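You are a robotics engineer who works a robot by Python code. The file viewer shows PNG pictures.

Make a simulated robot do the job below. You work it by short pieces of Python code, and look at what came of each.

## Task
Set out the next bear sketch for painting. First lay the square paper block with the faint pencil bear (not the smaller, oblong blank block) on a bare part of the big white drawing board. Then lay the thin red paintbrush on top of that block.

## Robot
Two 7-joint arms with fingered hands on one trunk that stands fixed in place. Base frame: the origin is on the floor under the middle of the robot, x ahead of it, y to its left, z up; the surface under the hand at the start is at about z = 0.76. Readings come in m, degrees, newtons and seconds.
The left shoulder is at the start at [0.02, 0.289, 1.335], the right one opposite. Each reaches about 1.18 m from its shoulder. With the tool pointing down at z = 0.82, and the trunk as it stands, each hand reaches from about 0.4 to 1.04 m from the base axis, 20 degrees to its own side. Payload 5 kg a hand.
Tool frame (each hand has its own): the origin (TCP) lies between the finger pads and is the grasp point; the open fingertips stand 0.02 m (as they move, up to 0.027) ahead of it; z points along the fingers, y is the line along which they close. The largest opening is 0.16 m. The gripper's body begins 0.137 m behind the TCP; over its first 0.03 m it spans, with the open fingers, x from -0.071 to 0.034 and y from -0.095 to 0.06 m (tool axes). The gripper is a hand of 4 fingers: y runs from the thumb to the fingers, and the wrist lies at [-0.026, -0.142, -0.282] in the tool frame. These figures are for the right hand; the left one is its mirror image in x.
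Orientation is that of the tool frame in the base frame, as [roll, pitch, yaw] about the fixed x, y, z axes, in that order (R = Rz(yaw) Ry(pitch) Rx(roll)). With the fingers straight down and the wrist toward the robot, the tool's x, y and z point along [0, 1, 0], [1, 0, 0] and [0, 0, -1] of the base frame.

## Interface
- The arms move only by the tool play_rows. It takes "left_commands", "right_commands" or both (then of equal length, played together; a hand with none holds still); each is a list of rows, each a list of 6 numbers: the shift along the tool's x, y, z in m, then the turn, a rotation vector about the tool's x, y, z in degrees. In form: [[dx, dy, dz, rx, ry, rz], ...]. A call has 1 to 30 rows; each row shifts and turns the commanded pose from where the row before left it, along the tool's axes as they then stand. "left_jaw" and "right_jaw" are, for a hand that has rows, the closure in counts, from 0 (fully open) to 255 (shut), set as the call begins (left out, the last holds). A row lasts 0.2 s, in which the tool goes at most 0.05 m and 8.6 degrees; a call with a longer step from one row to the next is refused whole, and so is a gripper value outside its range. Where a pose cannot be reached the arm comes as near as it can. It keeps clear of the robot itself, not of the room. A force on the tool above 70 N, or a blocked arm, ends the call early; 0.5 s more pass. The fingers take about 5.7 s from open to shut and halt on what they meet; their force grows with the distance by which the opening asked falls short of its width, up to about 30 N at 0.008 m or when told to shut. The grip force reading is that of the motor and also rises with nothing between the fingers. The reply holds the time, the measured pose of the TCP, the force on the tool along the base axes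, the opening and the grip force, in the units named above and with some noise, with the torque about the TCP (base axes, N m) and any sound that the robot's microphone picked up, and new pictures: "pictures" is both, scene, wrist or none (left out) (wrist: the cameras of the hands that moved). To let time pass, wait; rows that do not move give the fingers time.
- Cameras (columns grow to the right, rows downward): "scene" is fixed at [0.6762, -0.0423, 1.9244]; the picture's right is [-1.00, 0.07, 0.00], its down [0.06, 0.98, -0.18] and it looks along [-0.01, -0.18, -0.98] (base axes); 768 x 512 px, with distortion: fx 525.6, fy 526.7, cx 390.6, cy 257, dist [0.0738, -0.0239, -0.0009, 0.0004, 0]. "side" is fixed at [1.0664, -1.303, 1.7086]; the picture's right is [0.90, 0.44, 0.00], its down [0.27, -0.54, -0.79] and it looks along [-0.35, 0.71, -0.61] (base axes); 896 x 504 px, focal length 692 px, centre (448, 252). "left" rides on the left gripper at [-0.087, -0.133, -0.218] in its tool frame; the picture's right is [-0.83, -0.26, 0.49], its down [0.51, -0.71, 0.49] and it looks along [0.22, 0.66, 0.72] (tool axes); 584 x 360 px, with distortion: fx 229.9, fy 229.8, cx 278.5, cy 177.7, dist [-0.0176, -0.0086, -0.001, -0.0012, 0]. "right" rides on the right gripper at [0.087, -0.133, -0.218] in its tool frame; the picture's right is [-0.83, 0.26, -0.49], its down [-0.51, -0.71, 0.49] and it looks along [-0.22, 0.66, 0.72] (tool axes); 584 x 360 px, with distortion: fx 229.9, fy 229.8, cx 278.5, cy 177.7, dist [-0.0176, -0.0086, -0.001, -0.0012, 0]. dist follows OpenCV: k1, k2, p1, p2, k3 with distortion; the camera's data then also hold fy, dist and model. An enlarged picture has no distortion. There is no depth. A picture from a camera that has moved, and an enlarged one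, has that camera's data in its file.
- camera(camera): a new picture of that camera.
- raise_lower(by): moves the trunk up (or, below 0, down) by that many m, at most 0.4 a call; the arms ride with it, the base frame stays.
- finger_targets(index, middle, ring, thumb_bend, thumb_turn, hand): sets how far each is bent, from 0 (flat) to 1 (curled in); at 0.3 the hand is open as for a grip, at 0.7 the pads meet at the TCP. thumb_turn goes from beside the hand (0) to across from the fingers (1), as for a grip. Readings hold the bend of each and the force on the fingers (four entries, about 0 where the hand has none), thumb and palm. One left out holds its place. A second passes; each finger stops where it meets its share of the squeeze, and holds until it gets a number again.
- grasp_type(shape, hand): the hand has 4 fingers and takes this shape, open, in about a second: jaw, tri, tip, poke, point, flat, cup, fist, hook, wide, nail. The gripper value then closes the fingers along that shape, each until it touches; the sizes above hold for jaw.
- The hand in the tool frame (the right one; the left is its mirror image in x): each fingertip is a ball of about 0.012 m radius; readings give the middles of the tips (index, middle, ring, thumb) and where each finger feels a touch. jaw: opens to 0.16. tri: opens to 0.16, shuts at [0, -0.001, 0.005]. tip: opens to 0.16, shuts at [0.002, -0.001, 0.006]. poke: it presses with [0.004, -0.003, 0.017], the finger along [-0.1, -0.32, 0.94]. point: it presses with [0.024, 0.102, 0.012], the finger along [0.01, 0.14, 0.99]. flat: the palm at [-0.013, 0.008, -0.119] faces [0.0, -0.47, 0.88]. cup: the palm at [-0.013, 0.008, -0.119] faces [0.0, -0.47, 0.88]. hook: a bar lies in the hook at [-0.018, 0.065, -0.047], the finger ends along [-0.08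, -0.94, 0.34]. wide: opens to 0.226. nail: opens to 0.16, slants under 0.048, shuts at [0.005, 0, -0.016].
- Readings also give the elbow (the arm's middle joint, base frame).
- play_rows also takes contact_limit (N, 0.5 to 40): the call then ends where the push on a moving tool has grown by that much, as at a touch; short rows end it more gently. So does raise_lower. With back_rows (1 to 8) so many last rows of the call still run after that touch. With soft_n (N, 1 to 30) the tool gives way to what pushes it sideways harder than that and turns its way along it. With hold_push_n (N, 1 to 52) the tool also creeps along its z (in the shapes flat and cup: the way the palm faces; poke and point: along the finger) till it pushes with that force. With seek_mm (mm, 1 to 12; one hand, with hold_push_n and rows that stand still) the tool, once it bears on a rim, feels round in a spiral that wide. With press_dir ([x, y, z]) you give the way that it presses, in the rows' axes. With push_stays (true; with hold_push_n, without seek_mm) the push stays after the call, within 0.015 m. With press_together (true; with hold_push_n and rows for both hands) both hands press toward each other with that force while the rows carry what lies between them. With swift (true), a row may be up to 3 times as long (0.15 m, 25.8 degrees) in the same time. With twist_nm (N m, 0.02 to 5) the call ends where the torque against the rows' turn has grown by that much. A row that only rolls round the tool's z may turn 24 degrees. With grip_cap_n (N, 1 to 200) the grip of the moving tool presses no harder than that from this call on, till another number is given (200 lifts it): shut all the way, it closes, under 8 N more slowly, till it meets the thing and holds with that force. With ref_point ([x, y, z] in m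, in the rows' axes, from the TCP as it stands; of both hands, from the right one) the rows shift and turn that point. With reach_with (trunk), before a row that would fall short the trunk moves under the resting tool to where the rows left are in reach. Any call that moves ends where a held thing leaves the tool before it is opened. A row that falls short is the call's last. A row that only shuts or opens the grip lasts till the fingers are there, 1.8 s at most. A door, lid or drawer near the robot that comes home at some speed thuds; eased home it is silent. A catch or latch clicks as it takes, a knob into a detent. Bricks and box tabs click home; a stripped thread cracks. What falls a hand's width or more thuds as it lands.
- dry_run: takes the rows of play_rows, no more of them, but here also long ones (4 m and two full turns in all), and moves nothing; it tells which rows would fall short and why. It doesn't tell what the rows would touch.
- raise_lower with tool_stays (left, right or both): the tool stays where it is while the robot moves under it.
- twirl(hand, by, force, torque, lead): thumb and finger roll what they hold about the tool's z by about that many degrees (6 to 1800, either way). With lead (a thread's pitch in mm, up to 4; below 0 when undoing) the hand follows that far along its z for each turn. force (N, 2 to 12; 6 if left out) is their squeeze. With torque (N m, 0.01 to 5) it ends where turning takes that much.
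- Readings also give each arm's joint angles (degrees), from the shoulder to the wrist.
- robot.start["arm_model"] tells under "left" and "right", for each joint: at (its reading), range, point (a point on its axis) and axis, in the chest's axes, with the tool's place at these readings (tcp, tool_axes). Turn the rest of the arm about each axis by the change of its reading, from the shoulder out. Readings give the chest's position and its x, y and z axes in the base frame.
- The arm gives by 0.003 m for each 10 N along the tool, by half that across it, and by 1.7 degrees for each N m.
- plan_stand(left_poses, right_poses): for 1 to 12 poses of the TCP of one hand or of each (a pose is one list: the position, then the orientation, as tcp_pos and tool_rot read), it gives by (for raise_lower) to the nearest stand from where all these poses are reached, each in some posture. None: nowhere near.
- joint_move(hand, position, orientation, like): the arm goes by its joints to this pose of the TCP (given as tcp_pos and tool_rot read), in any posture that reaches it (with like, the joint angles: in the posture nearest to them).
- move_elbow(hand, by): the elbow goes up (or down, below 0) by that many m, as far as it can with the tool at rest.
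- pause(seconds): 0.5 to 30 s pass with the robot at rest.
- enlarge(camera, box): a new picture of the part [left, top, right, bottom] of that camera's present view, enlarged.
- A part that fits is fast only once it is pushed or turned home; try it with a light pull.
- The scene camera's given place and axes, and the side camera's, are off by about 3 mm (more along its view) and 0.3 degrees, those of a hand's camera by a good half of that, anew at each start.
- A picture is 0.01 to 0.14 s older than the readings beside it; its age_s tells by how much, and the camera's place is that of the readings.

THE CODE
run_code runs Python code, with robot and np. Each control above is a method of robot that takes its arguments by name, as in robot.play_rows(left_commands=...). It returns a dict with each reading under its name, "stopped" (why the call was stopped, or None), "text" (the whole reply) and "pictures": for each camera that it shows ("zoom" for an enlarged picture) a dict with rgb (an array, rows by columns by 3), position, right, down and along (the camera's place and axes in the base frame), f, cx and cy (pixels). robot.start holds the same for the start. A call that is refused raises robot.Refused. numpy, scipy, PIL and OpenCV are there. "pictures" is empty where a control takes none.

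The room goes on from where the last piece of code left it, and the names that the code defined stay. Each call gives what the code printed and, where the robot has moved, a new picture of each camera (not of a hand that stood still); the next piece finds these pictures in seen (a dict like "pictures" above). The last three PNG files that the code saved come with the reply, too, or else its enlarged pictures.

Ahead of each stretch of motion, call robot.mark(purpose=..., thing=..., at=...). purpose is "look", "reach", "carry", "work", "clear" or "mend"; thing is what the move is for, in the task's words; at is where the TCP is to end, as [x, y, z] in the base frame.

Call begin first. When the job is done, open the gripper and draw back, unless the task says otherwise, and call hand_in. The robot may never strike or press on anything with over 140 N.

Request:
begin()

```text
The code runs in /workdir/runs/start0.
time: 0.0
left_tcp_pos: [0.5997, -0.0181, 1.012]
left_tool_rot: [-179.9, 0.0, 90.0]
left_force: [-0.1, -0.8, -0.5]
left_wrist_torque: [-0.02, -0.04, 0.05]
left_gripper_width: 0.1598
left_grasp_force: 0.1
left_shape: jaw
left_bend: [0.3, 0.3, 0.3, 0.3, 0.97]
left_finger forces: [0.1, 0.1, 0.0, 0.0, 0.1, 0.0]
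left_fingertips: [[-0.0108, 0.0916, 0.0053], [0.0187, 0.0928, 0.0063], [0.0484, 0.0928, -0.0002], [0.0, -0.092, 0.0038]]
left_joint angles: [124.5, 7.6, 49.4, 116.6, 65.8, 55.6, -62.3]
left_elbow: [0.3969, 0.3234, 1.5663]
right_tcp_pos: [0.6084, -0.5659, 0.9616]
right_tool_rot: [-179.9, 0.0, 89.9]
right_force: [0.0, 0.0, 0.8]
right_wrist_torque: [0.0, 0.0, -0.03]
right_gripper_width: 0.1596
right_grasp_force: 0.0
right_shape: jaw
right_bend: [0.3, 0.3, 0.3, 0.3, 0.97]
right_finger forces: [0.0, 0.0, 0.0, 0.0, 0.0, 0.0]
right_fingertips: [[0.0106, 0.091, 0.0049], [-0.0185, 0.0921, 0.0062], [-0.0481, 0.0929, 0.0], [-0.0001, -0.0926, 0.0032]]
right_joint angles: [144.6, 35.2, -18.8, 112.3, -45.8, 11.6, 6.6]
right_elbow: [0.2548, -0.556, 1.6102]
trunk travel left (down, up): [-0.337, 0.353]
chest position: [0.0091, -0.0053, 1.3342]
chest axes: [[1.0, -0.0002, -0.0071], [0.0002, 1.0, 0.0032], [0.0071, -0.0032, 1.0]]
at 0 s; pictures: scene, right, left, side
```

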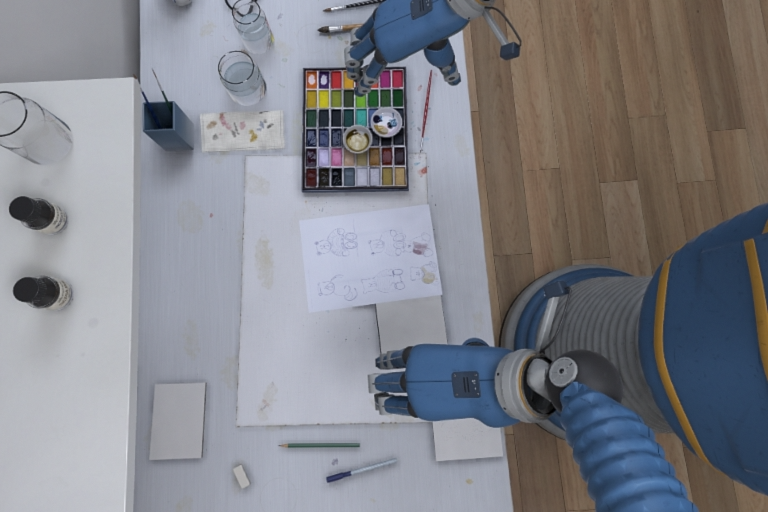

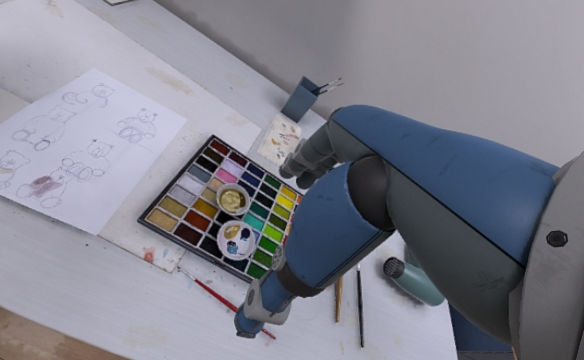

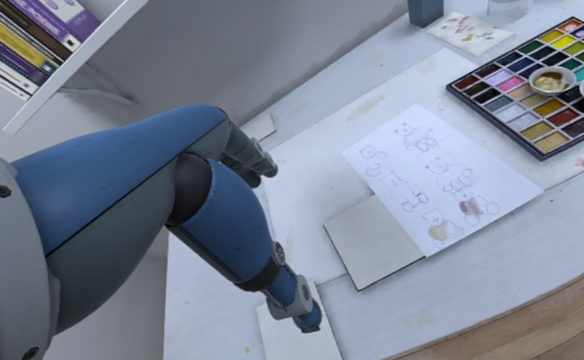

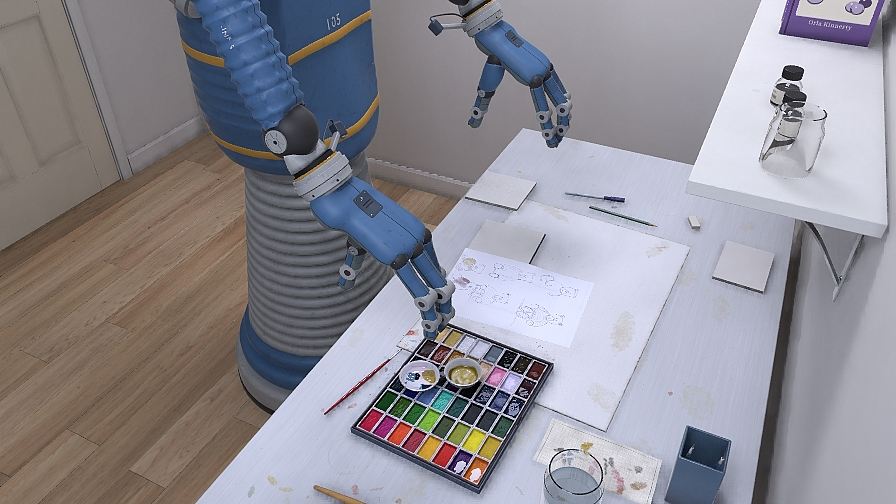

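```python
from PIL import Image
import cv2
print(robot.start.keys())
def save(p,name):
    Image.fromarray(np.asarray(p['rgb']).astype(np.uint8)).save(name)
a=robot.enlarge(camera='side',box=[440,155,580,235]); print(a['text']); A=a['pictures']['zoom']; save(A,'a.png')
b=robot.enlarge(camera='scene',box=[120,370,240,470]); B=b['pictures']['zoom']; save(B,'b.png')
c=robot.enlarge(camera='scene',box=[360,280,540,480]); C=c['pictures']['zoom']; save(C,'c.png')
print({k:v for k,v in A.items() if k!='rgb'}, A['rgb'].shape)
```

```text
dict_keys(['stopped', 'text', 'time', 'left_tcp_pos', 'left_tool_rot', 'left_force', 'left_wrist_torque', 'left_gripper_width', 'left_grasp_force', 'left_shape', 'left_bend', 'left_finger forces', 'left_fingertips', 'left_joint angles', 'left_elbow', 'right_tcp_pos', 'right_tool_rot', 'right_force', 'right_wrist_torque', 'right_gripper_width', 'right_grasp_force', 'right_shape', 'right_bend', 'right_finger forces', 'right_fingertips', 'right_joint angles', 'right_elbow', 'trunk travel left (down, up)', 'chest position', 'chest axes', 'pictures', 'arm_model'])
6.30 times; it has an f, cx and cy of its own
{'position': array([ 1.0664, -1.303 ,  1.7086]), 'right': array([0.8972, 0.4416, 0.    ]), 'down': array([ 0.2681, -0.5447, -0.7947]), 'along': array([-0.3509,  0.713 , -0.6071]), 'f': 4361.9, 'cx': 57.4, 'cy': 611.1, 'age_s': 0.042} (504, 896, 3)
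at 0 s; pictures: a.png, b.png, c.png
```

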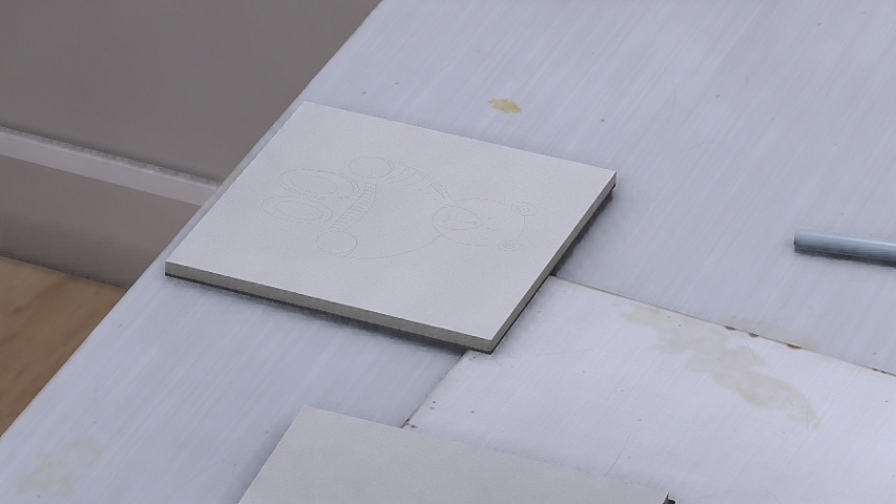

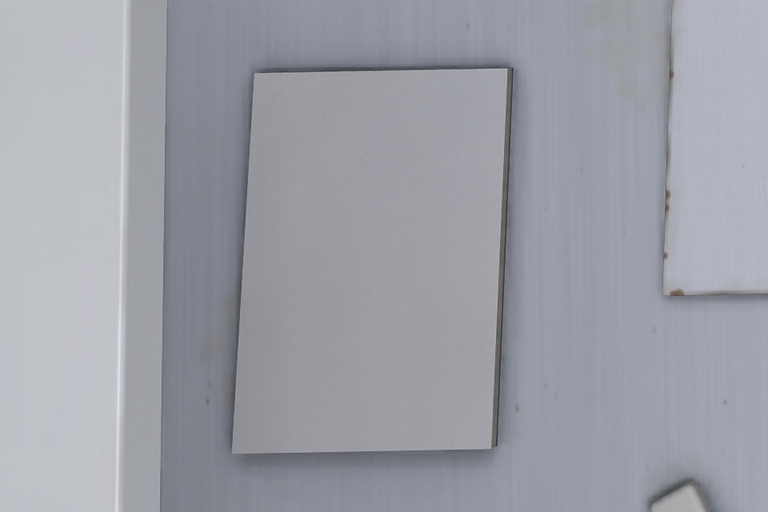

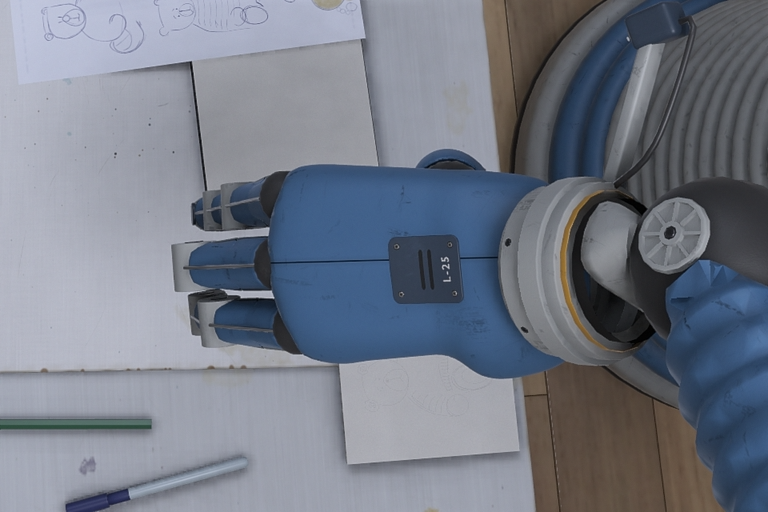

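```python
def ray(p,u,v):
    x=(u-p['cx'])/p['f']; y=(v-p['cy'])/p.get('fy',p['f'])
    if p.get('dist') is not None:
        K=np.array([[p['f'],0,p['cx']],[0,p.get('fy',p['f']),p['cy']],[0,0,1]])
        x,y=cv2.undistortPoints(np.array([[[u,v]]],float),K,np.array(p['dist'],float))[0,0]
    d=x*np.array(p['right'])+y*np.array(p['down'])+np.array(p['along'])
    return np.array(p['position']),d/np.linalg.norm(d)
def onz(p,u,v,z):
    o,d=ray(p,u,v); return o+d*(z-o[2])/d[2]
def tri(*obs):
    M=np.zeros((3,3));b=np.zeros(3)
    rs=[ray(*o) for o in obs]
    for o,d in rs:
        P=np.eye(3)-np.outer(d,d);M+=P;b+=P@o
    X=np.linalg.solve(M,b)
    return X,[np.linalg.norm(np.cross(X-o,d)) for o,d in rs]
def proj(p,X):
    d=np.array(X)-p['position']; x,y,z=d@p['right'],d@p['down'],d@p['along']
    if p.get('dist') is not None:
        K=np.array([[p['f'],0,p['cx']],[0,p.get('fy',p['f']),p['cy']],[0,0,1]])
        return cv2.projectPoints(np.array([[x,y,z]],float),np.zeros(3),np.zeros(3),K,np.array(p['dist'],float))[0][0,0]
    return np.array([p['cx']+p['f']*x/z,p['cy']+p['f']*y/z])
np.set_printoptions(precision=4,suppress=True)
print(tri((A,303,101),(C,519,451)))
print(tri((A,616,172),(C,347,464)))
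print(tri((A,551,276),(C,339,365)))
for n,p in robot.start['pictures'].items(): print(n,{k:v for k,v in p.items() if k!='rgb'})
D=robot.enlarge(camera='side',box=[300,325,450,425])['pictures']['zoom']; save(D,'a.png')
E=robot.enlarge(camera='scene',box=[345,60,510,170])['pictures']['zoom']; save(E,'b.png')
F=robot.enlarge(camera='scene',box=[200,180,530,450])['pictures']['zoom']; save(F,'c.png')
print(robot.start['arm_model'])
```

```text
(array([0.4531, 0.185 , 0.7543]), [np.float64(0.0023642473183208), np.float64(0.0023642473183208747)])
(array([0.5942, 0.1853, 0.7575]), [np.float64(0.002442058583223887), np.float64(0.002442058583223905)])
(array([0.5947, 0.1087, 0.7511]), [np.float64(0.001784654834342866), np.float64(0.0017846548343429846)])
scene {'position': array([ 0.6762, -0.0423,  1.9244]), 'right': array([-0.9979,  0.0651,  0.    ]), 'down': array([ 0.064 ,  0.9822, -0.1768]), 'along': array([-0.0115, -0.1764, -0.9843]), 'f': 525.6, 'cx': 390.6, 'cy': 257.0, 'fy': 526.7, 'dist': array([ 0.0738, -0.0239, -0.0009,  0.0004,  0.    ]), 'model': 'radial', 'age_s': 0.05}
right {'position': array([ 0.4769, -0.48  ,  1.1784]), 'right': array([ 0.2583, -0.835 ,  0.486 ]), 'down': array([-0.7103, -0.5052, -0.4902]), 'along': array([ 0.6548, -0.2185, -0.7235]), 'f': 229.9, 'cx': 278.5, 'cy': 177.7, 'fy': 229.8, 'dist': array([-0.0176, -0.0086, -0.001 , -0.0012,  0.    ]), 'model': 'radial', 'age_s': 0.041}
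left {'position': array([ 0.4672, -0.1046,  1.2315]), 'right': array([-0.2594, -0.8335, -0.4879]), 'down': array([-0.7089,  0.5073, -0.4898]), 'along': array([ 0.6558,  0.2188, -0.7225]), 'f': 229.9, 'cx': 278.5, 'cy': 177.7, 'fy': 229.8, 'dist': array([-0.0176, -0.0086, -0.001 , -0.0012,  0.    ]), 'model': 'radial', 'age_s': 0.033}
side {'position': array([ 1.0664, -1.303 ,  1.7086]), 'right': array([0.8972, 0.4416, 0.    ]), 'down': array([ 0.2681, -0.5447, -0.7947]), 'along': array([-0.3509,  0.713 , -0.6071]), 'f': 692.4, 'cx': 448.0, 'cy': 252.0, 'age_s': 0.042}
{'left': {'at': [124.5, 7.59, 49.4, 116.59, 65.84, 55.58, -62.3], 'range': [[-66.0, 170.0], [-23.0, 147.0], [-147.0, 147.0], [2.0, 144.0], [-164.0, 164.0], [-115.0, 115.0], [-172.0, 172.0]], 'point': [[0.0106, 0.2126, 0.0003], [0.0106, 0.2934, 0.0001], [0.1196, 0.3114, 0.0761], [0.3899, 0.3271, 0.2371], [0.4277, 0.2226, 0.1578], [0.4397, 0.0165, -0.0323], [0.4733, 0.0162, -0.0758]], 'axis': [[0.0, -1.0, 0.0032], [-0.5722, 0.0027, 0.8201], [-0.8129, -0.1339, -0.5667], [0.364, 0.6429, -0.674], [-0.0425, 0.7343, 0.6775], [0.6999, -0.462, 0.5447], [-0.6122, 0.0048, 0.7907]], 'slides': [False, False, False, False, False, False, False], 'tcp': [0.5858, -0.0116, -0.3123], 'tool_axes': [[0.0003, 1.0, -0.0058], [0.9999, -0.0002, 0.0131], [0.0131, -0.0058, -0.9999]]}, 'right': {'at': [144.61, 35.24, -18.82, 112.28, -45.81, 11.63, 6.6], 'range': [[-66.0, 170.0], [-23.0, 147.0], [-147.0, 147.0], [2.0, 144.0], [-164.0, 164.0], [-115.0, 115.0], [-172.0, 172.0]], 'point': [[0.0106, -0.2039, 0.0017], [0.0106, -0.2847, 0.0019], [0.0734, -0.3619, 0.092], [0.2431, -0.551, 0.278], [0.3252, -0.5766, 0.1719], [0.4491, -0.5844, -0.0799], [0.4828, -0.5847, -0.1234]], 'axis': [[0.0, -1.0, 0.0032], [0.8193, -0.0019, -0.5734], [0.4683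, -0.5749, 0.671], [0.5774, 0.7739, 0.2601], [0.4413, -0.0279, -0.8969], [0.0901, -0.9931, 0.0752], [0.6123, -0.0043, -0.7906]], 'slides': [False, False, False, False, False, False, False], 'tcp': [0.5953, -0.5595, -0.3601], 'tool_axes': [[0.0007, 1.0, -0.0049], [0.9999, -0.0007, 0.0132], [0.0131, -0.0049, -0.9999]]}}
at 0 s; pictures: a.png, b.png, c.png
```

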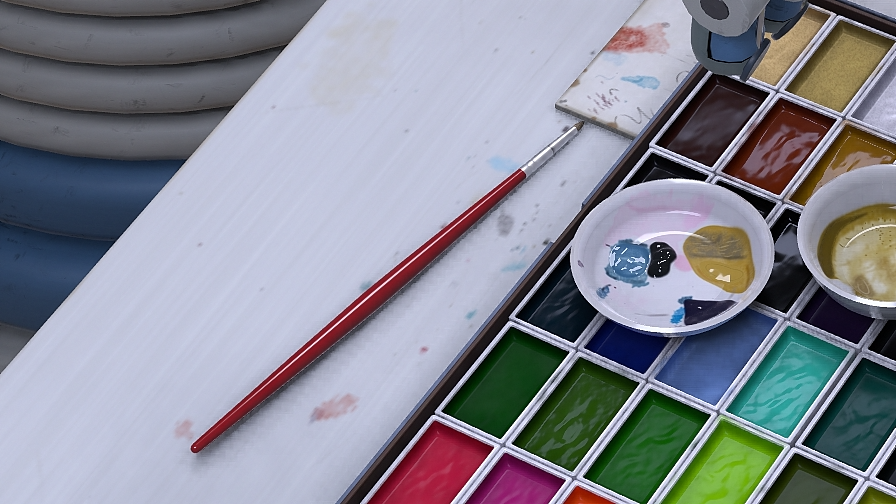

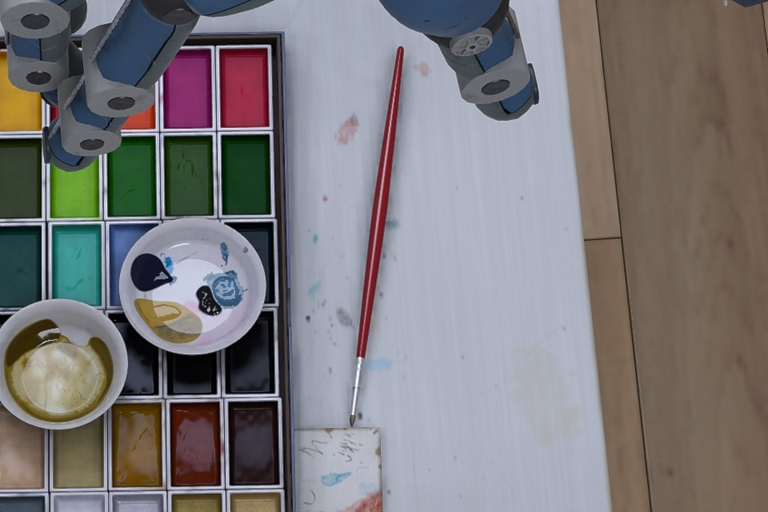

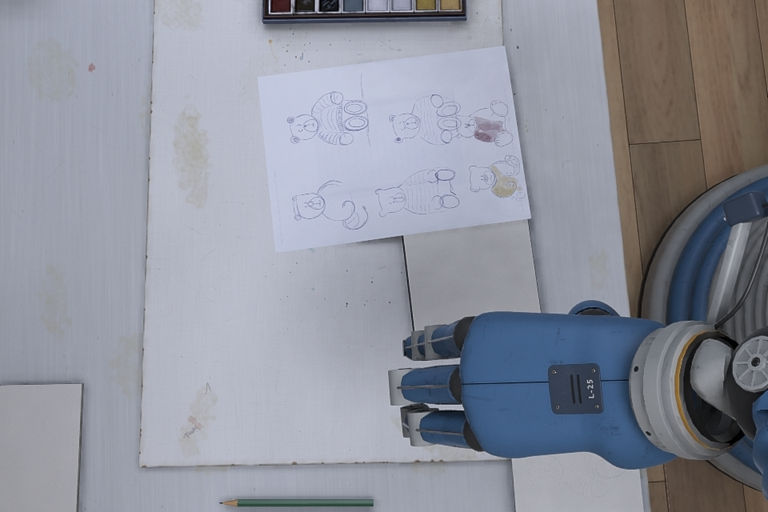

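```python
print('brush end',tri((D,195,449),(E,401,48)))
print('ferrule',tri((D,523,172),(E,361,357)))
print('tip',tri((D,583,122),(E,351.5,426)))
print('board corner',tri((D,556,104),(E,380,428)))
G=robot.enlarge(camera='left',box=[230,180,440,360])['pictures']['zoom']; save(G,'a.png')
H=robot.enlarge(camera='right',box=[150,240,310,350])['pictures']['zoom']; save(H,'b.png')
I=robot.enlarge(camera='side',box=[440,160,720,320])['pictures']['zoom']; save(I,'c.png')
```

```text
brush end (array([ 0.534 , -0.6962,  0.7599]), [np.float64(0.00298109590810152), np.float64(0.0029810959081014578)])
ferrule (array([ 0.5673, -0.531 ,  0.7565]), [np.float64(0.00252183357888315), np.float64(0.0025218335788832484)])
tip (array([ 0.574 , -0.4961,  0.7539]), [np.float64(0.003153816260834396), np.float64(0.003153816260834255)])
board corner (array([ 0.5603, -0.4935,  0.7552]), [np.float64(0.0027508105917492033), np.float64(0.0027508105917491326)])
at 0 s; pictures: a.png, b.png, c.png
```

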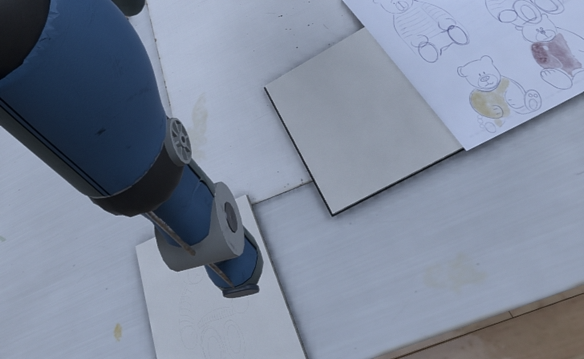

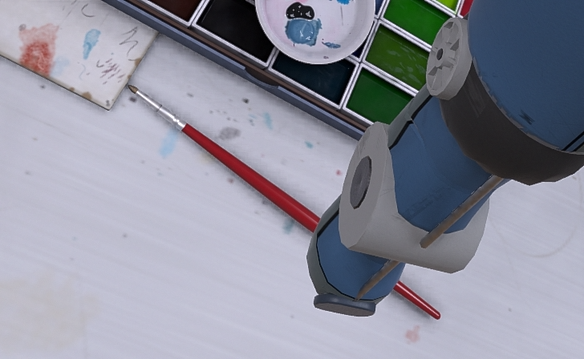

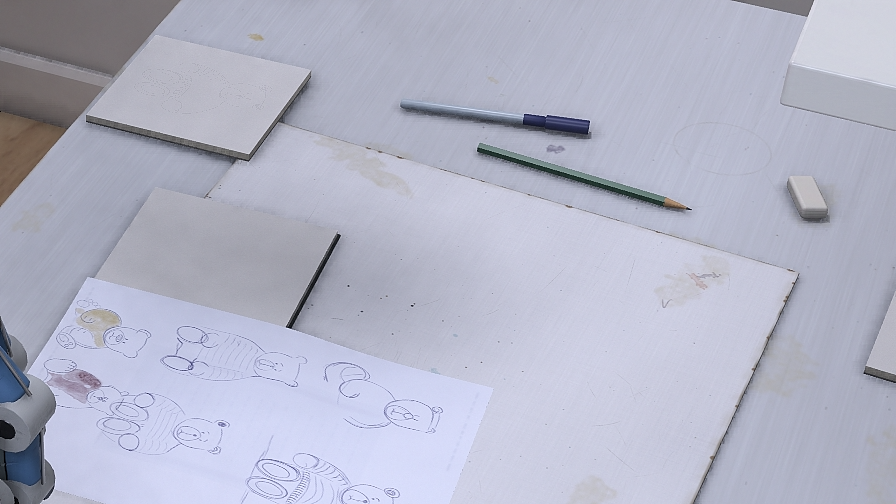

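```python
print('block xmax ymin',tri((A,491,340),(G,247,194)))
print('block xmax ymax',tri((A,616,172),(G,136,245)),tri((C,347,464),(G,136,245)),tri((A,616,172),(G,136,245),(C,347,464)))
print('pad corner',tri((I,338,233),(G,265,87)))
print('pad corner2',tri((I,157,186),(G,333,213)))
print('sheet corner',tri((I,87,277),(G,466,151)),tri((I,87,277),(F,530,218)),tri((F,530,218),(G,466,151)))
print('sheet corner2',tri((I,491,387),(F,275,251)))
print('board far left',tri((I,798,271),(F,139,466)))
for nm,d,e,h in [('end',(195,449),(401,48),(438,316)),('ferrule',(523,172),(361,357),(184,128)),('tip',(583,122),(351.5,426),(128,85)),('corner',(556,104),(380,428),(109,109))]:
    print(nm,tri((D,*d),(H,*h)),tri((E,*e),(H,*h)),tri((D,*d),(E,*e),(H,*h)))
for z in (0.755,0.76,0.765):
    P=np.array([onz(A,*uv,z) for uv in [(303,101),(616,172),(491,340),(165,262)]]); print(P, np.linalg.norm(P-np.roll(P,1,0),axis=1))
J=robot.enlarge(camera='side',box=[455,205,565,275])['pictures']['zoom']; save(J,'a.png')
Image.fromarray(A['rgb'][80:380,140:660]).resize((1560,900),Image.LANCZOS).save('b.png')
```

```text
block xmax ymin (array([0.5985, 0.0371, 0.7666]), [np.float64(0.004102579437094361), np.float64(0.004102579437094115)])
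block xmax ymax (array([0.5989, 0.1758, 0.7675]), [np.float64(0.00510284862082265), np.float64(0.005102848620822464)]) (array([0.5999, 0.1813, 0.77  ]), [np.float64(0.0033900096363811264), np.float64(0.003390009636381266)]) (array([0.5981, 0.1818, 0.7633]), [np.float64(0.0057872163755152625), np.float64(0.0058597505498873305), np.float64(0.0032031699538666364)])
pad corner (array([ 0.6951, -0.0266,  0.764 ]), [np.float64(0.00466184975405028), np.float64(0.004661849754050283)])
pad corner2 (array([ 0.5519, -0.0346,  0.766 ]), [np.float64(0.003719290917238571), np.float64(0.003719290917238527)])
sheet corner (array([ 0.5538, -0.163 ,  0.7664]), [np.float64(0.004223566179743462), np.float64(0.004223566179743508)]) (array([ 0.5516, -0.1602,  0.7625]), [np.float64(0.0033227823384234688), np.float64(0.0033227823384237233)]) (array([ 0.556 , -0.1589,  0.7749]), [np.float64(0.0010267599999728236), np.float64(0.0010267599999728258)])
sheet corner2 (array([ 0.8478, -0.142 ,  0.7558]), [np.float64(0.004463836381959462), np.float64(0.00446383638195942)])
board far left (array([1.0093, 0.0879, 0.7538]), [np.float64(0.0039330316969861355), np.float64(0.003933031696986337)])
end (array([ 0.5332, -0.6984,  0.763 ]), [np.float64(0.0007200894164203302), np.float64(0.0007200894164204353)]) (array([ 0.5355, -0.7035,  0.7483]), [np.float64(0.0019492956409379448), np.float64(0.0019492956409379906)]) (array([ 0.5342, -0.6972,  0.761 ]), [np.float64(0.002547601239405337), np.float64(0.003658612249642672), np.float64(0.0016143244398554055)])
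ferrule (array([ 0.5666, -0.533 ,  0.7592]), [np.float64(0.0007768157901632786), np.float64(0.0007768157901632802)]) (array([ 0.5692, -0.5336,  0.7487]), [np.float64(0.0004387229755650796), np.float64(0.0004387229755650109)]) (array([ 0.5675, -0.5318,  0.757 ]), [np.float64(0.0024267757781283273), np.float64(0.0027846802911155053), np.float64(0.0010837824580882185)])
tip (array([ 0.5738, -0.4982,  0.7575]), [np.float64(0.0018168421655267578), np.float64(0.00181684216552667)]) (array([ 0.5769, -0.4971,  0.749 ]), [np.float64(0.0004922551625533366), np.float64(0.0004922551625534087)]) (array([ 0.5747, -0.4966,  0.7548]), [np.float64(0.003527114696677203), np.float64(0.0029701308391502307), np.float64(0.001221702579554794)])
corner (array([ 0.5603, -0.4957,  0.7587]), [np.float64(0.0015041825146182022), np.float64(0.0015041825146181738)]) (array([ 0.5628, -0.4947,  0.7502]), [np.float64(0.0005502409015938536), np.float64(0.0005502409015940341)]) (array([ 0.561 , -0.4941,  0.756 ]), [np.float64(0.0030527478007504505), np.float64(0.0026767321092678294), np.float64(0.0012225145734739112)])
[[0.4511 0.1836 0.755 ]
 [0.5906 0.1884 0.755 ]
 [0.5904 0.0491 0.755 ]
 [0.4519 0.0436 0.755 ]] [0.14   0.1396 0.1394 0.1386]
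[[0.4544 0.1758 0.76  ]
 [0.5931 0.1806 0.76  ]
 [0.5929 0.042  0.76  ]
 [0.4551 0.0365 0.76  ]] [0.1393 0.1388 0.1386 0.1379]
[[0.4576 0.168  0.765 ]
 [0.5956 0.1728 0.765 ]
 [0.5954 0.0349 0.765 ]
 [0.4584 0.0295 0.765 ]] [0.1386 0.1381 0.1379 0.1372]
at 0 s; pictures: a.png, b.png
```

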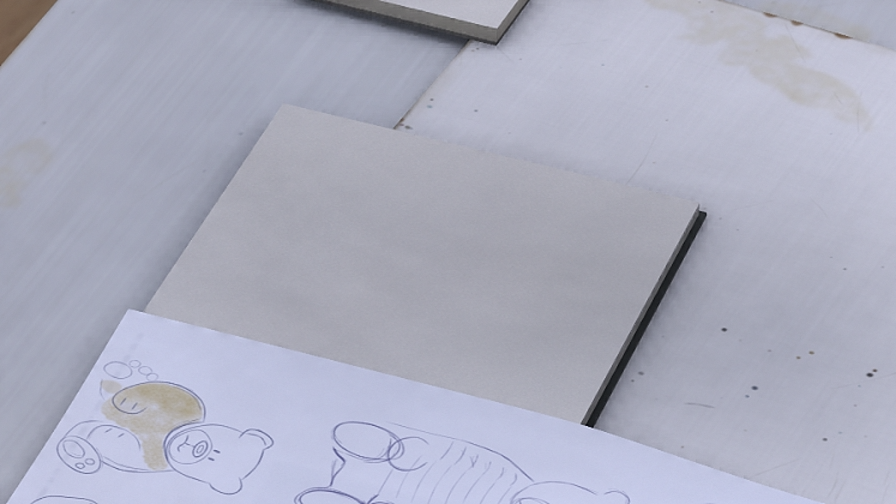

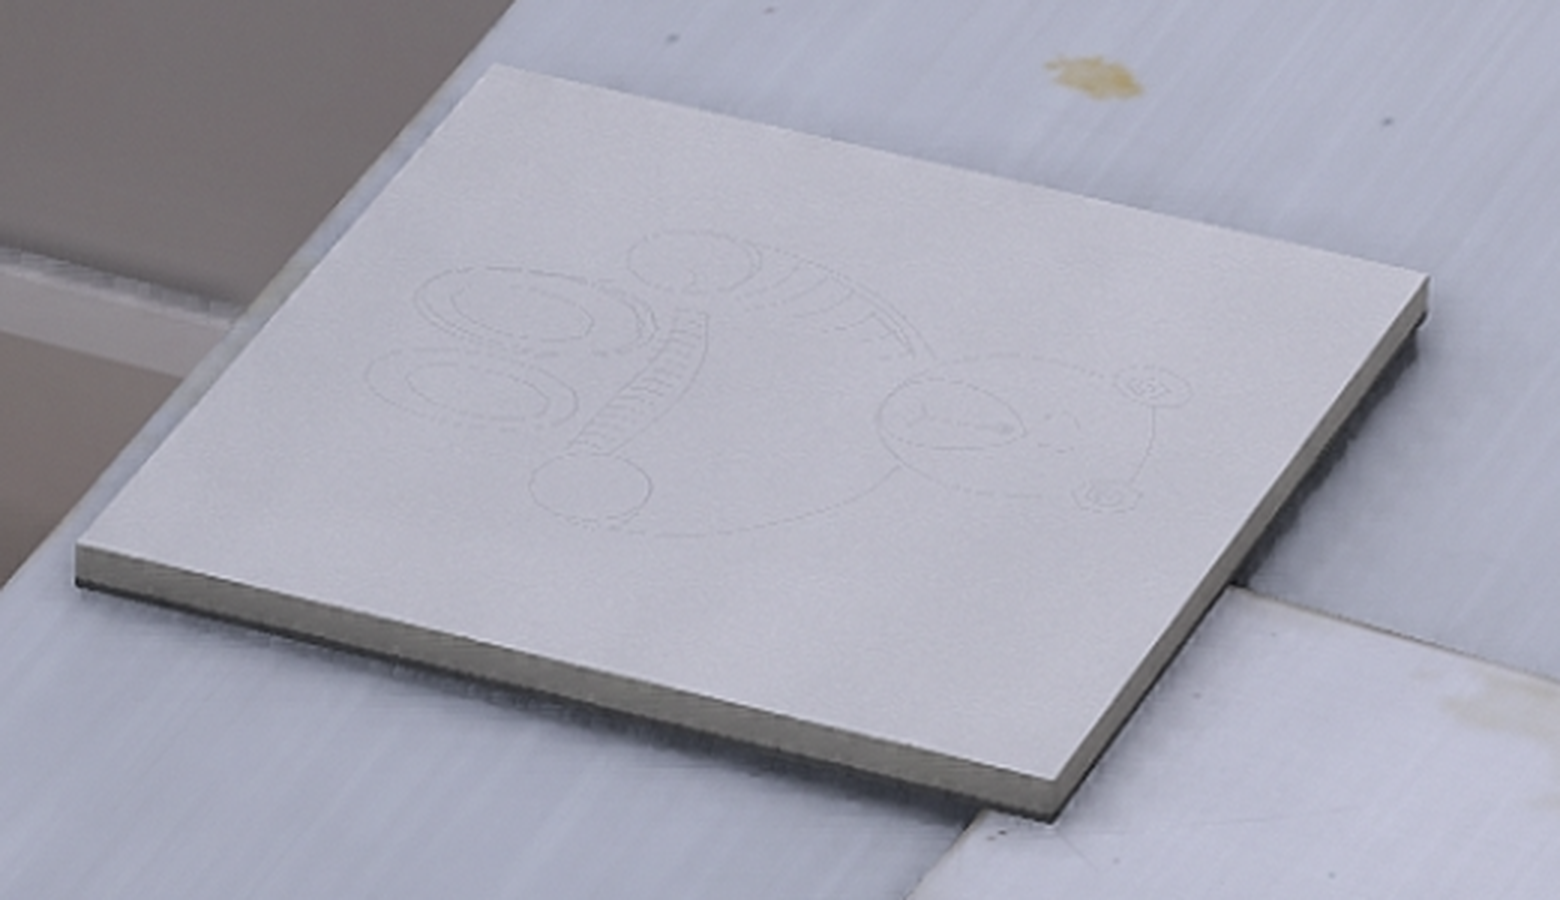

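```python
K1=robot.enlarge(camera='side',box=[450,70,600,155])['pictures']['zoom']; save(K1,'a.png')
K2=robot.enlarge(camera='side',box=[315,250,475,345])['pictures']['zoom']; save(K2,'b.png')
K3=robot.enlarge(camera='scene',box=[405,400,533,485])['pictures']['zoom']; save(K3,'c.png')
S0=robot.start['pictures']
print('shelf corner',tri((S0['scene'],133,78),(S0['side'],688,181)))
```

```text
shelf corner (array([ 1.0086, -0.4472,  1.2229]), [np.float64(0.005053907326960767), np.float64(0.0050539073269605895)])
at 0 s; pictures: a.png, b.png, c.png
```

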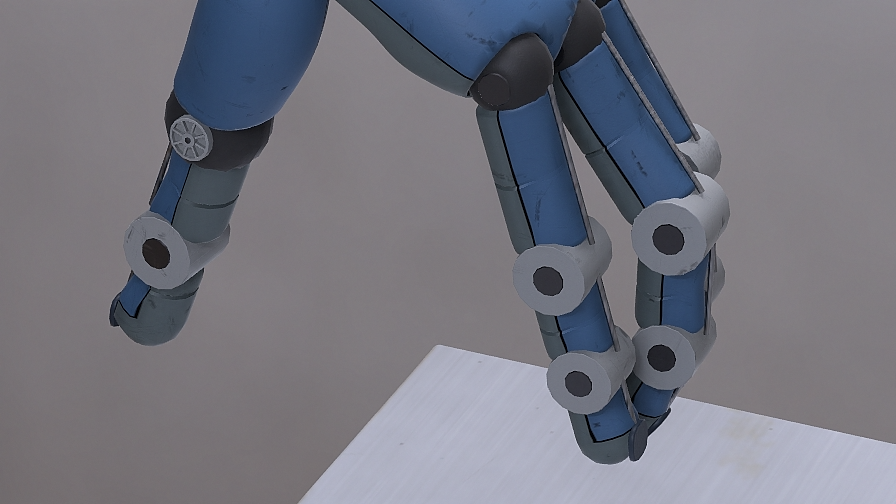

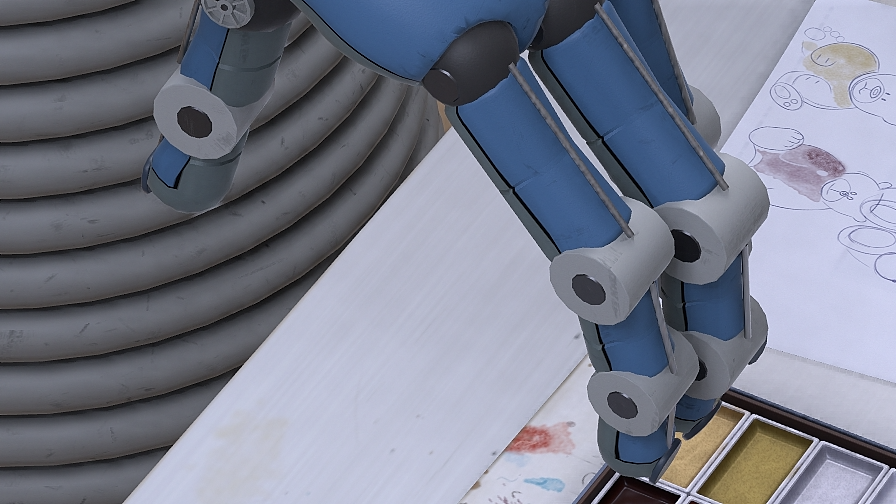

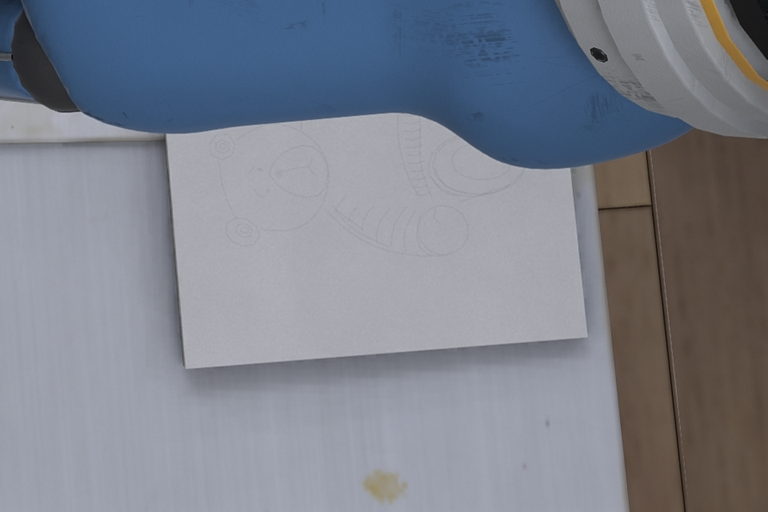

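```python
from scipy.optimize import least_squares
from scipy.spatial.transform import Rotation as Rot, Slerp
for p in (A,D,I,J,K1,K2,S0['side']): p['cam']='side'
for p in (B,C,E,F,K3,S0['scene']): p['cam']='scene'
G['cam']='left';H['cam']='right';S0['left']['cam']='left';S0['right']['cam']='right'
cams=['scene','side','left','right']
def corr(p,e=None):
    if e is None: e=CE[p['cam']]
    Rm=np.array([p['right'],p['down'],p['along']]).T
    q=dict(p); q['position']=p['position']+Rm@e[:3]
    R2=Rm@Rot.from_rotvec(e[3:]).as_matrix()
    q['right'],q['down'],q['along']=R2.T
    return q
feat={
 'ystain':('t',[(K3,385,486),(A,505,106),(G,118,331)]),
 'rstain':('t',[(D,184,429),(E,423,70),(H,412,334)]),
 'pstain':('t',[(D,335,408),(E,347,129)]),
 'gstain':('t',[(D,505,225),(E,344,317),(H,229,133)]),
 'bc1':('b',[(D,556,104),(E,380,428),(H,109,108)]),
 'bc2':('b',[(I,798,271),(F,139,466),(B,664,295)]),
 'blk_nl':(None,[(A,303,101),(K3,587,337)]),
 'blk_fl':(None,[(A,616,172),(K3,186,368),(G,136,245)]),
 'blk_fr':(None,[(A,491,340),(G,247,194)]),
 'pad1':(None,[(J,699,203),(G,265,87)]),
 'pad2':(None,[(J,283,103),(G,333,213)]),
 'sheet1':(None,[(J,128,309),(G,466,151),(C,365,39)]),
 'sheet2':(None,[(I,491,387),(C,17,83)]),
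 'end':(None,[(D,195,449),(E,401,48),(H,438,316)]),
 'ferrule':(None,[(D,523,172),(E,361,357),(H,184,128)]),
 'tip':(None,[(D,583,122),(E,351.5,426),(H,128,85)]),
}
def BA(ztab=None):
    global CE,PT,ZT
    names=list(feat)
    x0=np.concatenate([np.zeros(24),[0.755]]+[tri(*feat[n][1])[0] for n in names])
    def res(x):
        r=[]
        ce={c:x[6*i:6*i+6] for i,c in enumerate(cams)}
        for c in cams:
            s=1 if c in('scene','side') else 0.55
            r+=list(ce[c][:3]/(np.array([.002,.002,.004])*s))+list(ce[c][3:]/(np.radians(0.2)*s))
        for i,n in enumerate(names):
            X=x[25+3*i:28+3*i]
            k,obs=feat[n]
            if k=='t': r.append((X[2]-x[24])/0.0002)
            if k=='b': r.append((X[2]-x[24]-0.003)/0.0005)
            for p,u,v in obs: r+=list((proj(corr(p,ce[p['cam']]),X)-[u,v])/1.2)
        if ztab: r.append((x[24]-ztab)/0.0007)
        return np.array(r)
    s=least_squares(res,x0,x_scale=0.001)
    x=s.x; CE={c:x[6*i:6*i+6] for i,c in enumerate(cams)}; ZT=x[24]
    sd=np.sqrt(np.diag(np.linalg.inv(s.jac.T@s.jac)))
    PT={n:x[25+3*i:28+3*i] for i,n in enumerate(names)}
    print('cost',s.cost,'zt',ZT,sd[24])
    for c in cams: print(c,CE[c][:3],np.degrees(CE[c][3:]))
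    for i,n in enumerate(names): print(n,PT[n],sd[25+3*i:28+3*i])
BA()
print('blk_nr',onz(corr(A),165,262,PT['blk_nl'][2]))
print('table edge',onz(corr(K3),594,170,ZT),onz(corr(K3),628,505,ZT))
print('board near edge',onz(corr(A),468,350,ZT+.003),onz(corr(A),403,424,ZT+.003),'left',onz(corr(A),551,276,ZT+.003))
for n in('blk_fr',):
    for t in (.006,.007,.008): print(t,proj(corr(A),PT[n]-[0,0,t])-proj(corr(A),PT[n]))
```

```text
cost 13.058496061020302 zt 0.7600238564612805 0.00207385536349383
scene [-0.0003 -0.0009  0.0028] [0.1777 0.0293 0.2794]
side [ 0.0007 -0.0001 -0.0033] [ 0.1688  0.1439 -0.0034]
left [ 0.0005  0.0007 -0.0022] [-0.0788  0.0399 -0.0348]
right [-0.0002 -0.0008  0.0007] [ 0.0464 -0.0013  0.0425]
ystain [0.5331 0.2236 0.76  ] [0.0015 0.0019 0.0021]
rstain [ 0.5235 -0.6861  0.76  ] [0.0013 0.0013 0.0021]
pstain [ 0.5652 -0.6555  0.7601] [0.0013 0.0013 0.0021]
gstain [ 0.5748 -0.5544  0.76  ] [0.0013 0.0011 0.0021]
bc1 [ 0.5622 -0.4937  0.7628] [0.0012 0.0011 0.0021]
bc2 [1.0104 0.0822 0.7631] [0.0021 0.0017 0.0021]
blk_nl [0.4593 0.1785 0.7669] [0.0015 0.0019 0.0024]
blk_fl [0.5989 0.1785 0.7697] [0.0015 0.0018 0.0023]
blk_fr [0.5991 0.0389 0.7702] [0.0015 0.0019 0.0023]
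pad1 [ 0.6947 -0.0249  0.7686] [0.0015 0.0018 0.0022]
pad2 [ 0.5516 -0.0339  0.77  ] [0.0014 0.0016 0.0022]
sheet1 [ 0.5541 -0.1614  0.7709] [0.0013 0.0012 0.002 ]
sheet2 [ 0.8495 -0.1456  0.7649] [0.0017 0.0015 0.0023]
end [ 0.5347 -0.6955  0.7657] [0.0013 0.0014 0.0021]
ferrule [ 0.5684 -0.531   0.763 ] [0.0013 0.0011 0.0021]
tip [ 0.5755 -0.4963  0.761 ] [0.0013 0.0011 0.0021]
blk_nr [0.4599 0.0385 0.7669]
table edge [0.4498 0.1247 0.76  ] [0.4501 0.2356 0.76  ]
board near edge [0.5902 0.0387 0.763 ] [ 0.5869 -0.0194  0.763 ] left [0.6002 0.1028 0.763 ]
0.006 [-0.95   12.8543]
0.007 [-1.1079 14.9914]
0.008 [-1.2658 17.1269]
at 0 s; pictures: none, as the robot has not moved
```

```python
last=robot.start
def Rm(rpy): return Rot.from_euler('xyz',rpy,degrees=True)
def pose(h,r=None):
    r=r or last
    return np.array(r[h+'_tcp_pos'],float),Rm(r[h+'_tool_rot'])
def to_rows(p0,R0,poses):
    rows=[]
    for p,R in poses:
        rows.append([float(v) for v in np.concatenate([R0.inv().apply(p-p0),(R0.inv()*R).as_rotvec(degrees=True)])])
        p0,R0=p,R
    return rows
def ease(n):
    v=np.minimum(np.minimum(np.arange(1,n+1),np.arange(n,0,-1))/3.0,1.0)
    return np.cumsum(v)/v.sum()
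def bez(P,t):
    P=[np.array(p,float) for p in P]
    while len(P)>1: P=[a*(1-t)+b*t for a,b in zip(P[:-1],P[1:])]
    return P[0]
def path(p0,R0,ctrl,R1,n):
    sl=Slerp([0,1],Rot.concatenate([R0,R1]))
    return [(bez([p0]+list(ctrl),t),sl(min(t,1))) for t in ease(n)]
def show(r,h):
    print('t',r['time'],'stopped',r['stopped'])
    for k,v in r.items():
        if k.startswith(h+'_') or 'sound' in k: print(' ',k,v)
def tips(h,r=None):
    r=r or last
    p,R=pose(h,r); return p+R.apply(np.array(r[h+'_fingertips']))
p0,R0=pose('left')
RL=Rm([180,0,0])
ps=path(p0,R0,[[0.53,0.1086,0.95],[0.53,0.1086,0.815]],RL,14)
rows=to_rows(p0,R0,ps+[(np.array([0.53,0.1086,0.78]),RL),(np.array([0.53,0.1086,0.83]),RL),(np.array([0.68,0.04,0.83]),RL),(np.array([0.82,-0.027,0.83]),RL),(np.array([0.82,-0.027,0.783]),RL)])
print(np.array(rows))
print(robot.dry_run(left_commands=rows)['text'])
p0,R0=pose('right')
RR=Rm([180,0,78.4]);RR2=Rm([180,0,135])
rows=to_rows(p0,R0,[(np.array([0.554,-0.6,0.83]),RR),(np.array([0.554,-0.6,0.76]),RR),(np.array([0.554,-0.6,0.87]),RR),(np.array([0.82,-0.027,0.87]),RR2),(np.array([0.82,-0.027,0.77]),RR2)])
print(robot.dry_run(right_commands=rows)['text'])
```

```text
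[[ 0.0069 -0.0038  0.0035 -0.0022  0.0022  2.5   ]
 [ 0.013  -0.0079  0.0074 -0.0044  0.0044  5.    ]
 [ 0.017  -0.0125  0.0119 -0.0065  0.0065  7.5   ]
 [ 0.0138 -0.0132  0.0129 -0.0065  0.0065  7.5   ]
 [ 0.0107 -0.0133  0.0139 -0.0065  0.0065  7.5   ]
 [ 0.0078 -0.0129  0.0149 -0.0065  0.0065  7.5   ]
 [ 0.0052 -0.0119  0.0159 -0.0065  0.0065  7.5   ]
 [ 0.0031 -0.0106  0.0169 -0.0065  0.0065  7.5   ]
 [ 0.0014 -0.0089  0.0179 -0.0065  0.0065  7.5   ]
 [ 0.0002 -0.007   0.019  -0.0065  0.0065  7.5   ]
 [-0.0005 -0.005   0.02   -0.0065  0.0065  7.5   ]
 [-0.0007 -0.0029  0.021  -0.0065  0.0065  7.5   ]
 [-0.0003 -0.0008  0.0145 -0.0044  0.0044  5.    ]
 [-0.     -0.0001  0.0074 -0.0022  0.0022  2.5   ]
 [-0.     -0.      0.035  -0.     -0.     -0.    ]
 [ 0.      0.     -0.05    0.      0.      0.    ]
 [ 0.15    0.0686  0.      0.      0.      0.    ]
 [ 0.14    0.067   0.      0.      0.      0.    ]
 [ 0.     -0.      0.047   0.      0.      0.    ]]
left hand would fall short: row 18, 19 (row 18: the arm is stretched; short by 0.009 m and 0.0 degrees; the last pose is in reach with the trunk moved by -0.1 m; with reach_with the robot looks for a place from which the rows are in reach)
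left fingertips at the last pose, as now bent (base frame): [[0.809, -0.117, 0.781], [0.839, -0.118, 0.78], [0.868, -0.119, 0.786], [0.82, 0.067, 0.783]]
every row is in reach
right fingertips at the last pose, as now bent (base frame): [[0.876, 0.047, 0.768], [0.898, 0.026, 0.767], [0.919, 0.006, 0.773], [0.753, -0.091, 0.769]]
at 0 s; pictures: scene, side
```

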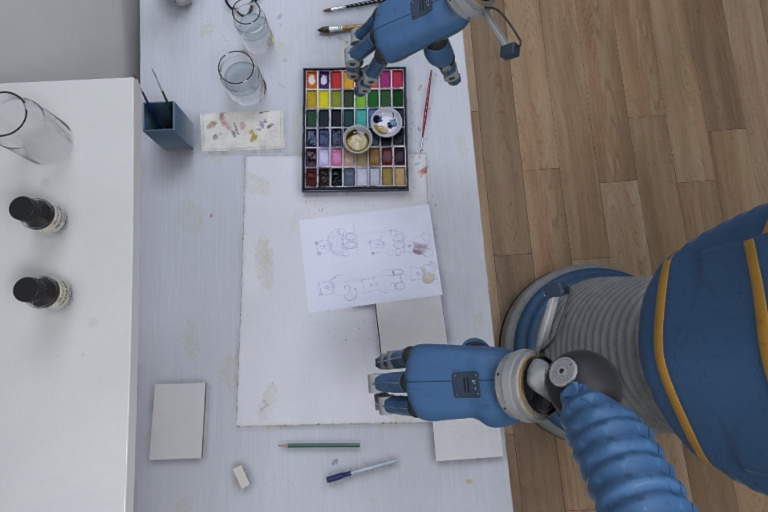

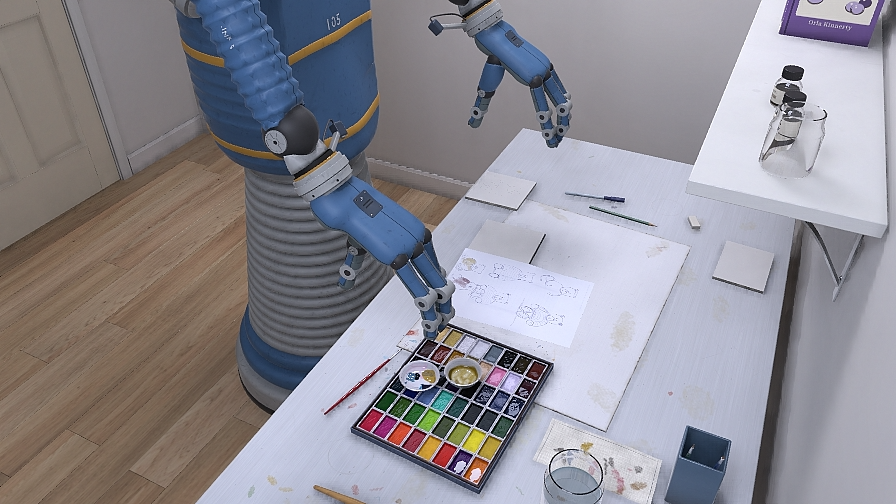

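```python
p0,R0=pose('left')
for x,y,yaw in [(0.80,-0.02,0),(0.805,-0.02,4),(0.82,-0.02,4),(0.83,-0.02,4),(0.83,-0.02,10)]:
    R2=Rm([180,0,yaw])
    rows=to_rows(p0,R0,ps+[(np.array([0.53,0.1086,0.78]),RL),(np.array([0.53,0.1086,0.82]),RL),(np.array([x,y,0.82]),R2),(np.array([x,y,0.783]),R2)])
    print(x,y,yaw,robot.dry_run(left_commands=rows)['text'].split('\n')[0])
```

```text
0.8 -0.02 0 left hand would fall short: row 18 (row 18: the arm is stretched; short by 0.004 m and 0.0 degrees; the last pose is in reach with the trunk moved by -0.05 m; with reach_with the robot looks for a place from which the rows are in reach)
0.805 -0.02 4 every row is in reach
0.82 -0.02 4 left hand would fall short: row 18 (row 18: the arm is stretched; short by 0.037 m and 0.0 degrees; the last pose is in reach with the trunk moved by -0.05 m; with reach_with the robot looks for a place from which the rows are in reach)
0.83 -0.02 4 left hand would fall short: row 17, 18 (row 17: the arm is stretched; short by 0.012 m and 0.0 degrees; the last pose is in reach with the trunk moved by -0.1 m; with reach_with the robot looks for a place from which the rows are in reach)
0.83 -0.02 10 left hand would fall short: row 18 (row 18: the arm is stretched; short by 0.019 m and 0.0 degrees; the last pose is in reach with the trunk moved by -0.05 m; with reach_with the robot looks for a place from which the rows are in reach)
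at 0 s; pictures: scene, side
```

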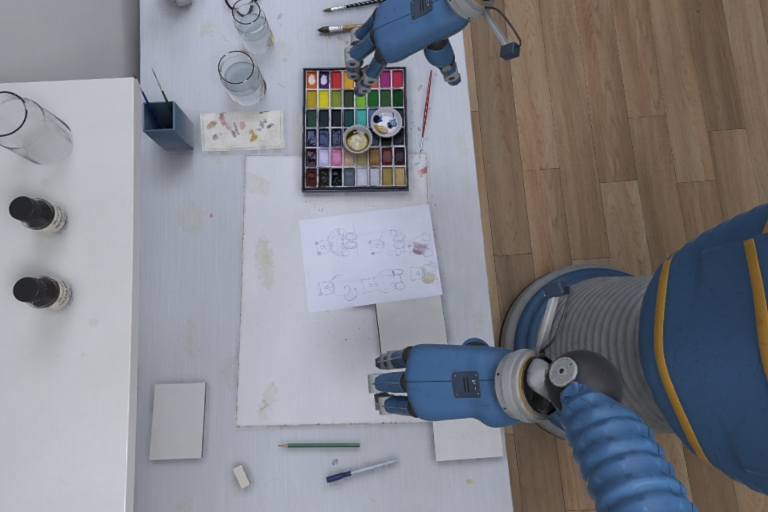

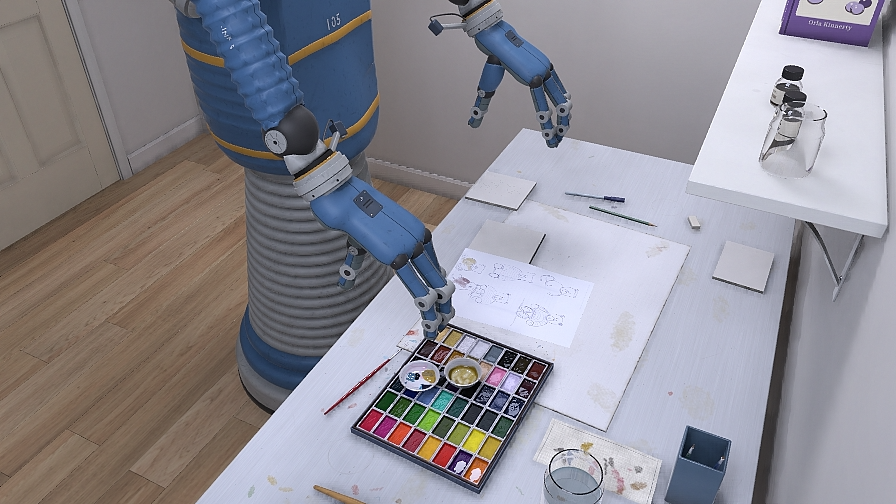

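```python
print('dish1 rim',tri((corr(E),192,286),(corr(D),672,255)))
print('dish2 rim',tri((corr(E),62,365),(corr(S0['side']),462,372)))
print('box corner',tri((corr(E),283,33),(corr(S0['side']),351,428)))
print('glass',tri((corr(S0['scene']),236,67),(corr(S0['side']),576,472)))
for v in (50,200,350,500): print(onz(corr(E),283+(v-33)*0.022,v,0.775))
print(robot.plan_stand(left_poses=[[0.53,0.1086,0.78,180,0,0],[0.81,-0.022,0.783,180,0,0]],right_poses=[[0.554,-0.6,0.75,180,0,78.4],[0.81,-0.022,0.76,180,0,135]])['text'])
```

```text
dish1 rim (array([ 0.6503, -0.5633,  0.7886]), [np.float64(0.00029171263393616833), np.float64(0.0002917126339361869)])
dish2 rim (array([ 0.7162, -0.5252,  0.7923]), [np.float64(0.00037553278610041245), np.float64(0.0003755327861000947)])
box corner (array([ 0.5945, -0.7046,  0.7717]), [np.float64(7.479070718241142e-05), np.float64(7.479070718254465e-05)])
glass (array([ 0.9697, -0.6806,  0.8535]), [np.float64(7.940282537704153e-06), np.float64(7.940282537642403e-06)])
[ 0.5953 -0.6933  0.775 ]
[ 0.5998 -0.6119  0.775 ]
[ 0.6042 -0.5323  0.775 ]
[ 0.6084 -0.4546  0.775 ]
by: None
at 0 s; pictures: scene, side
```

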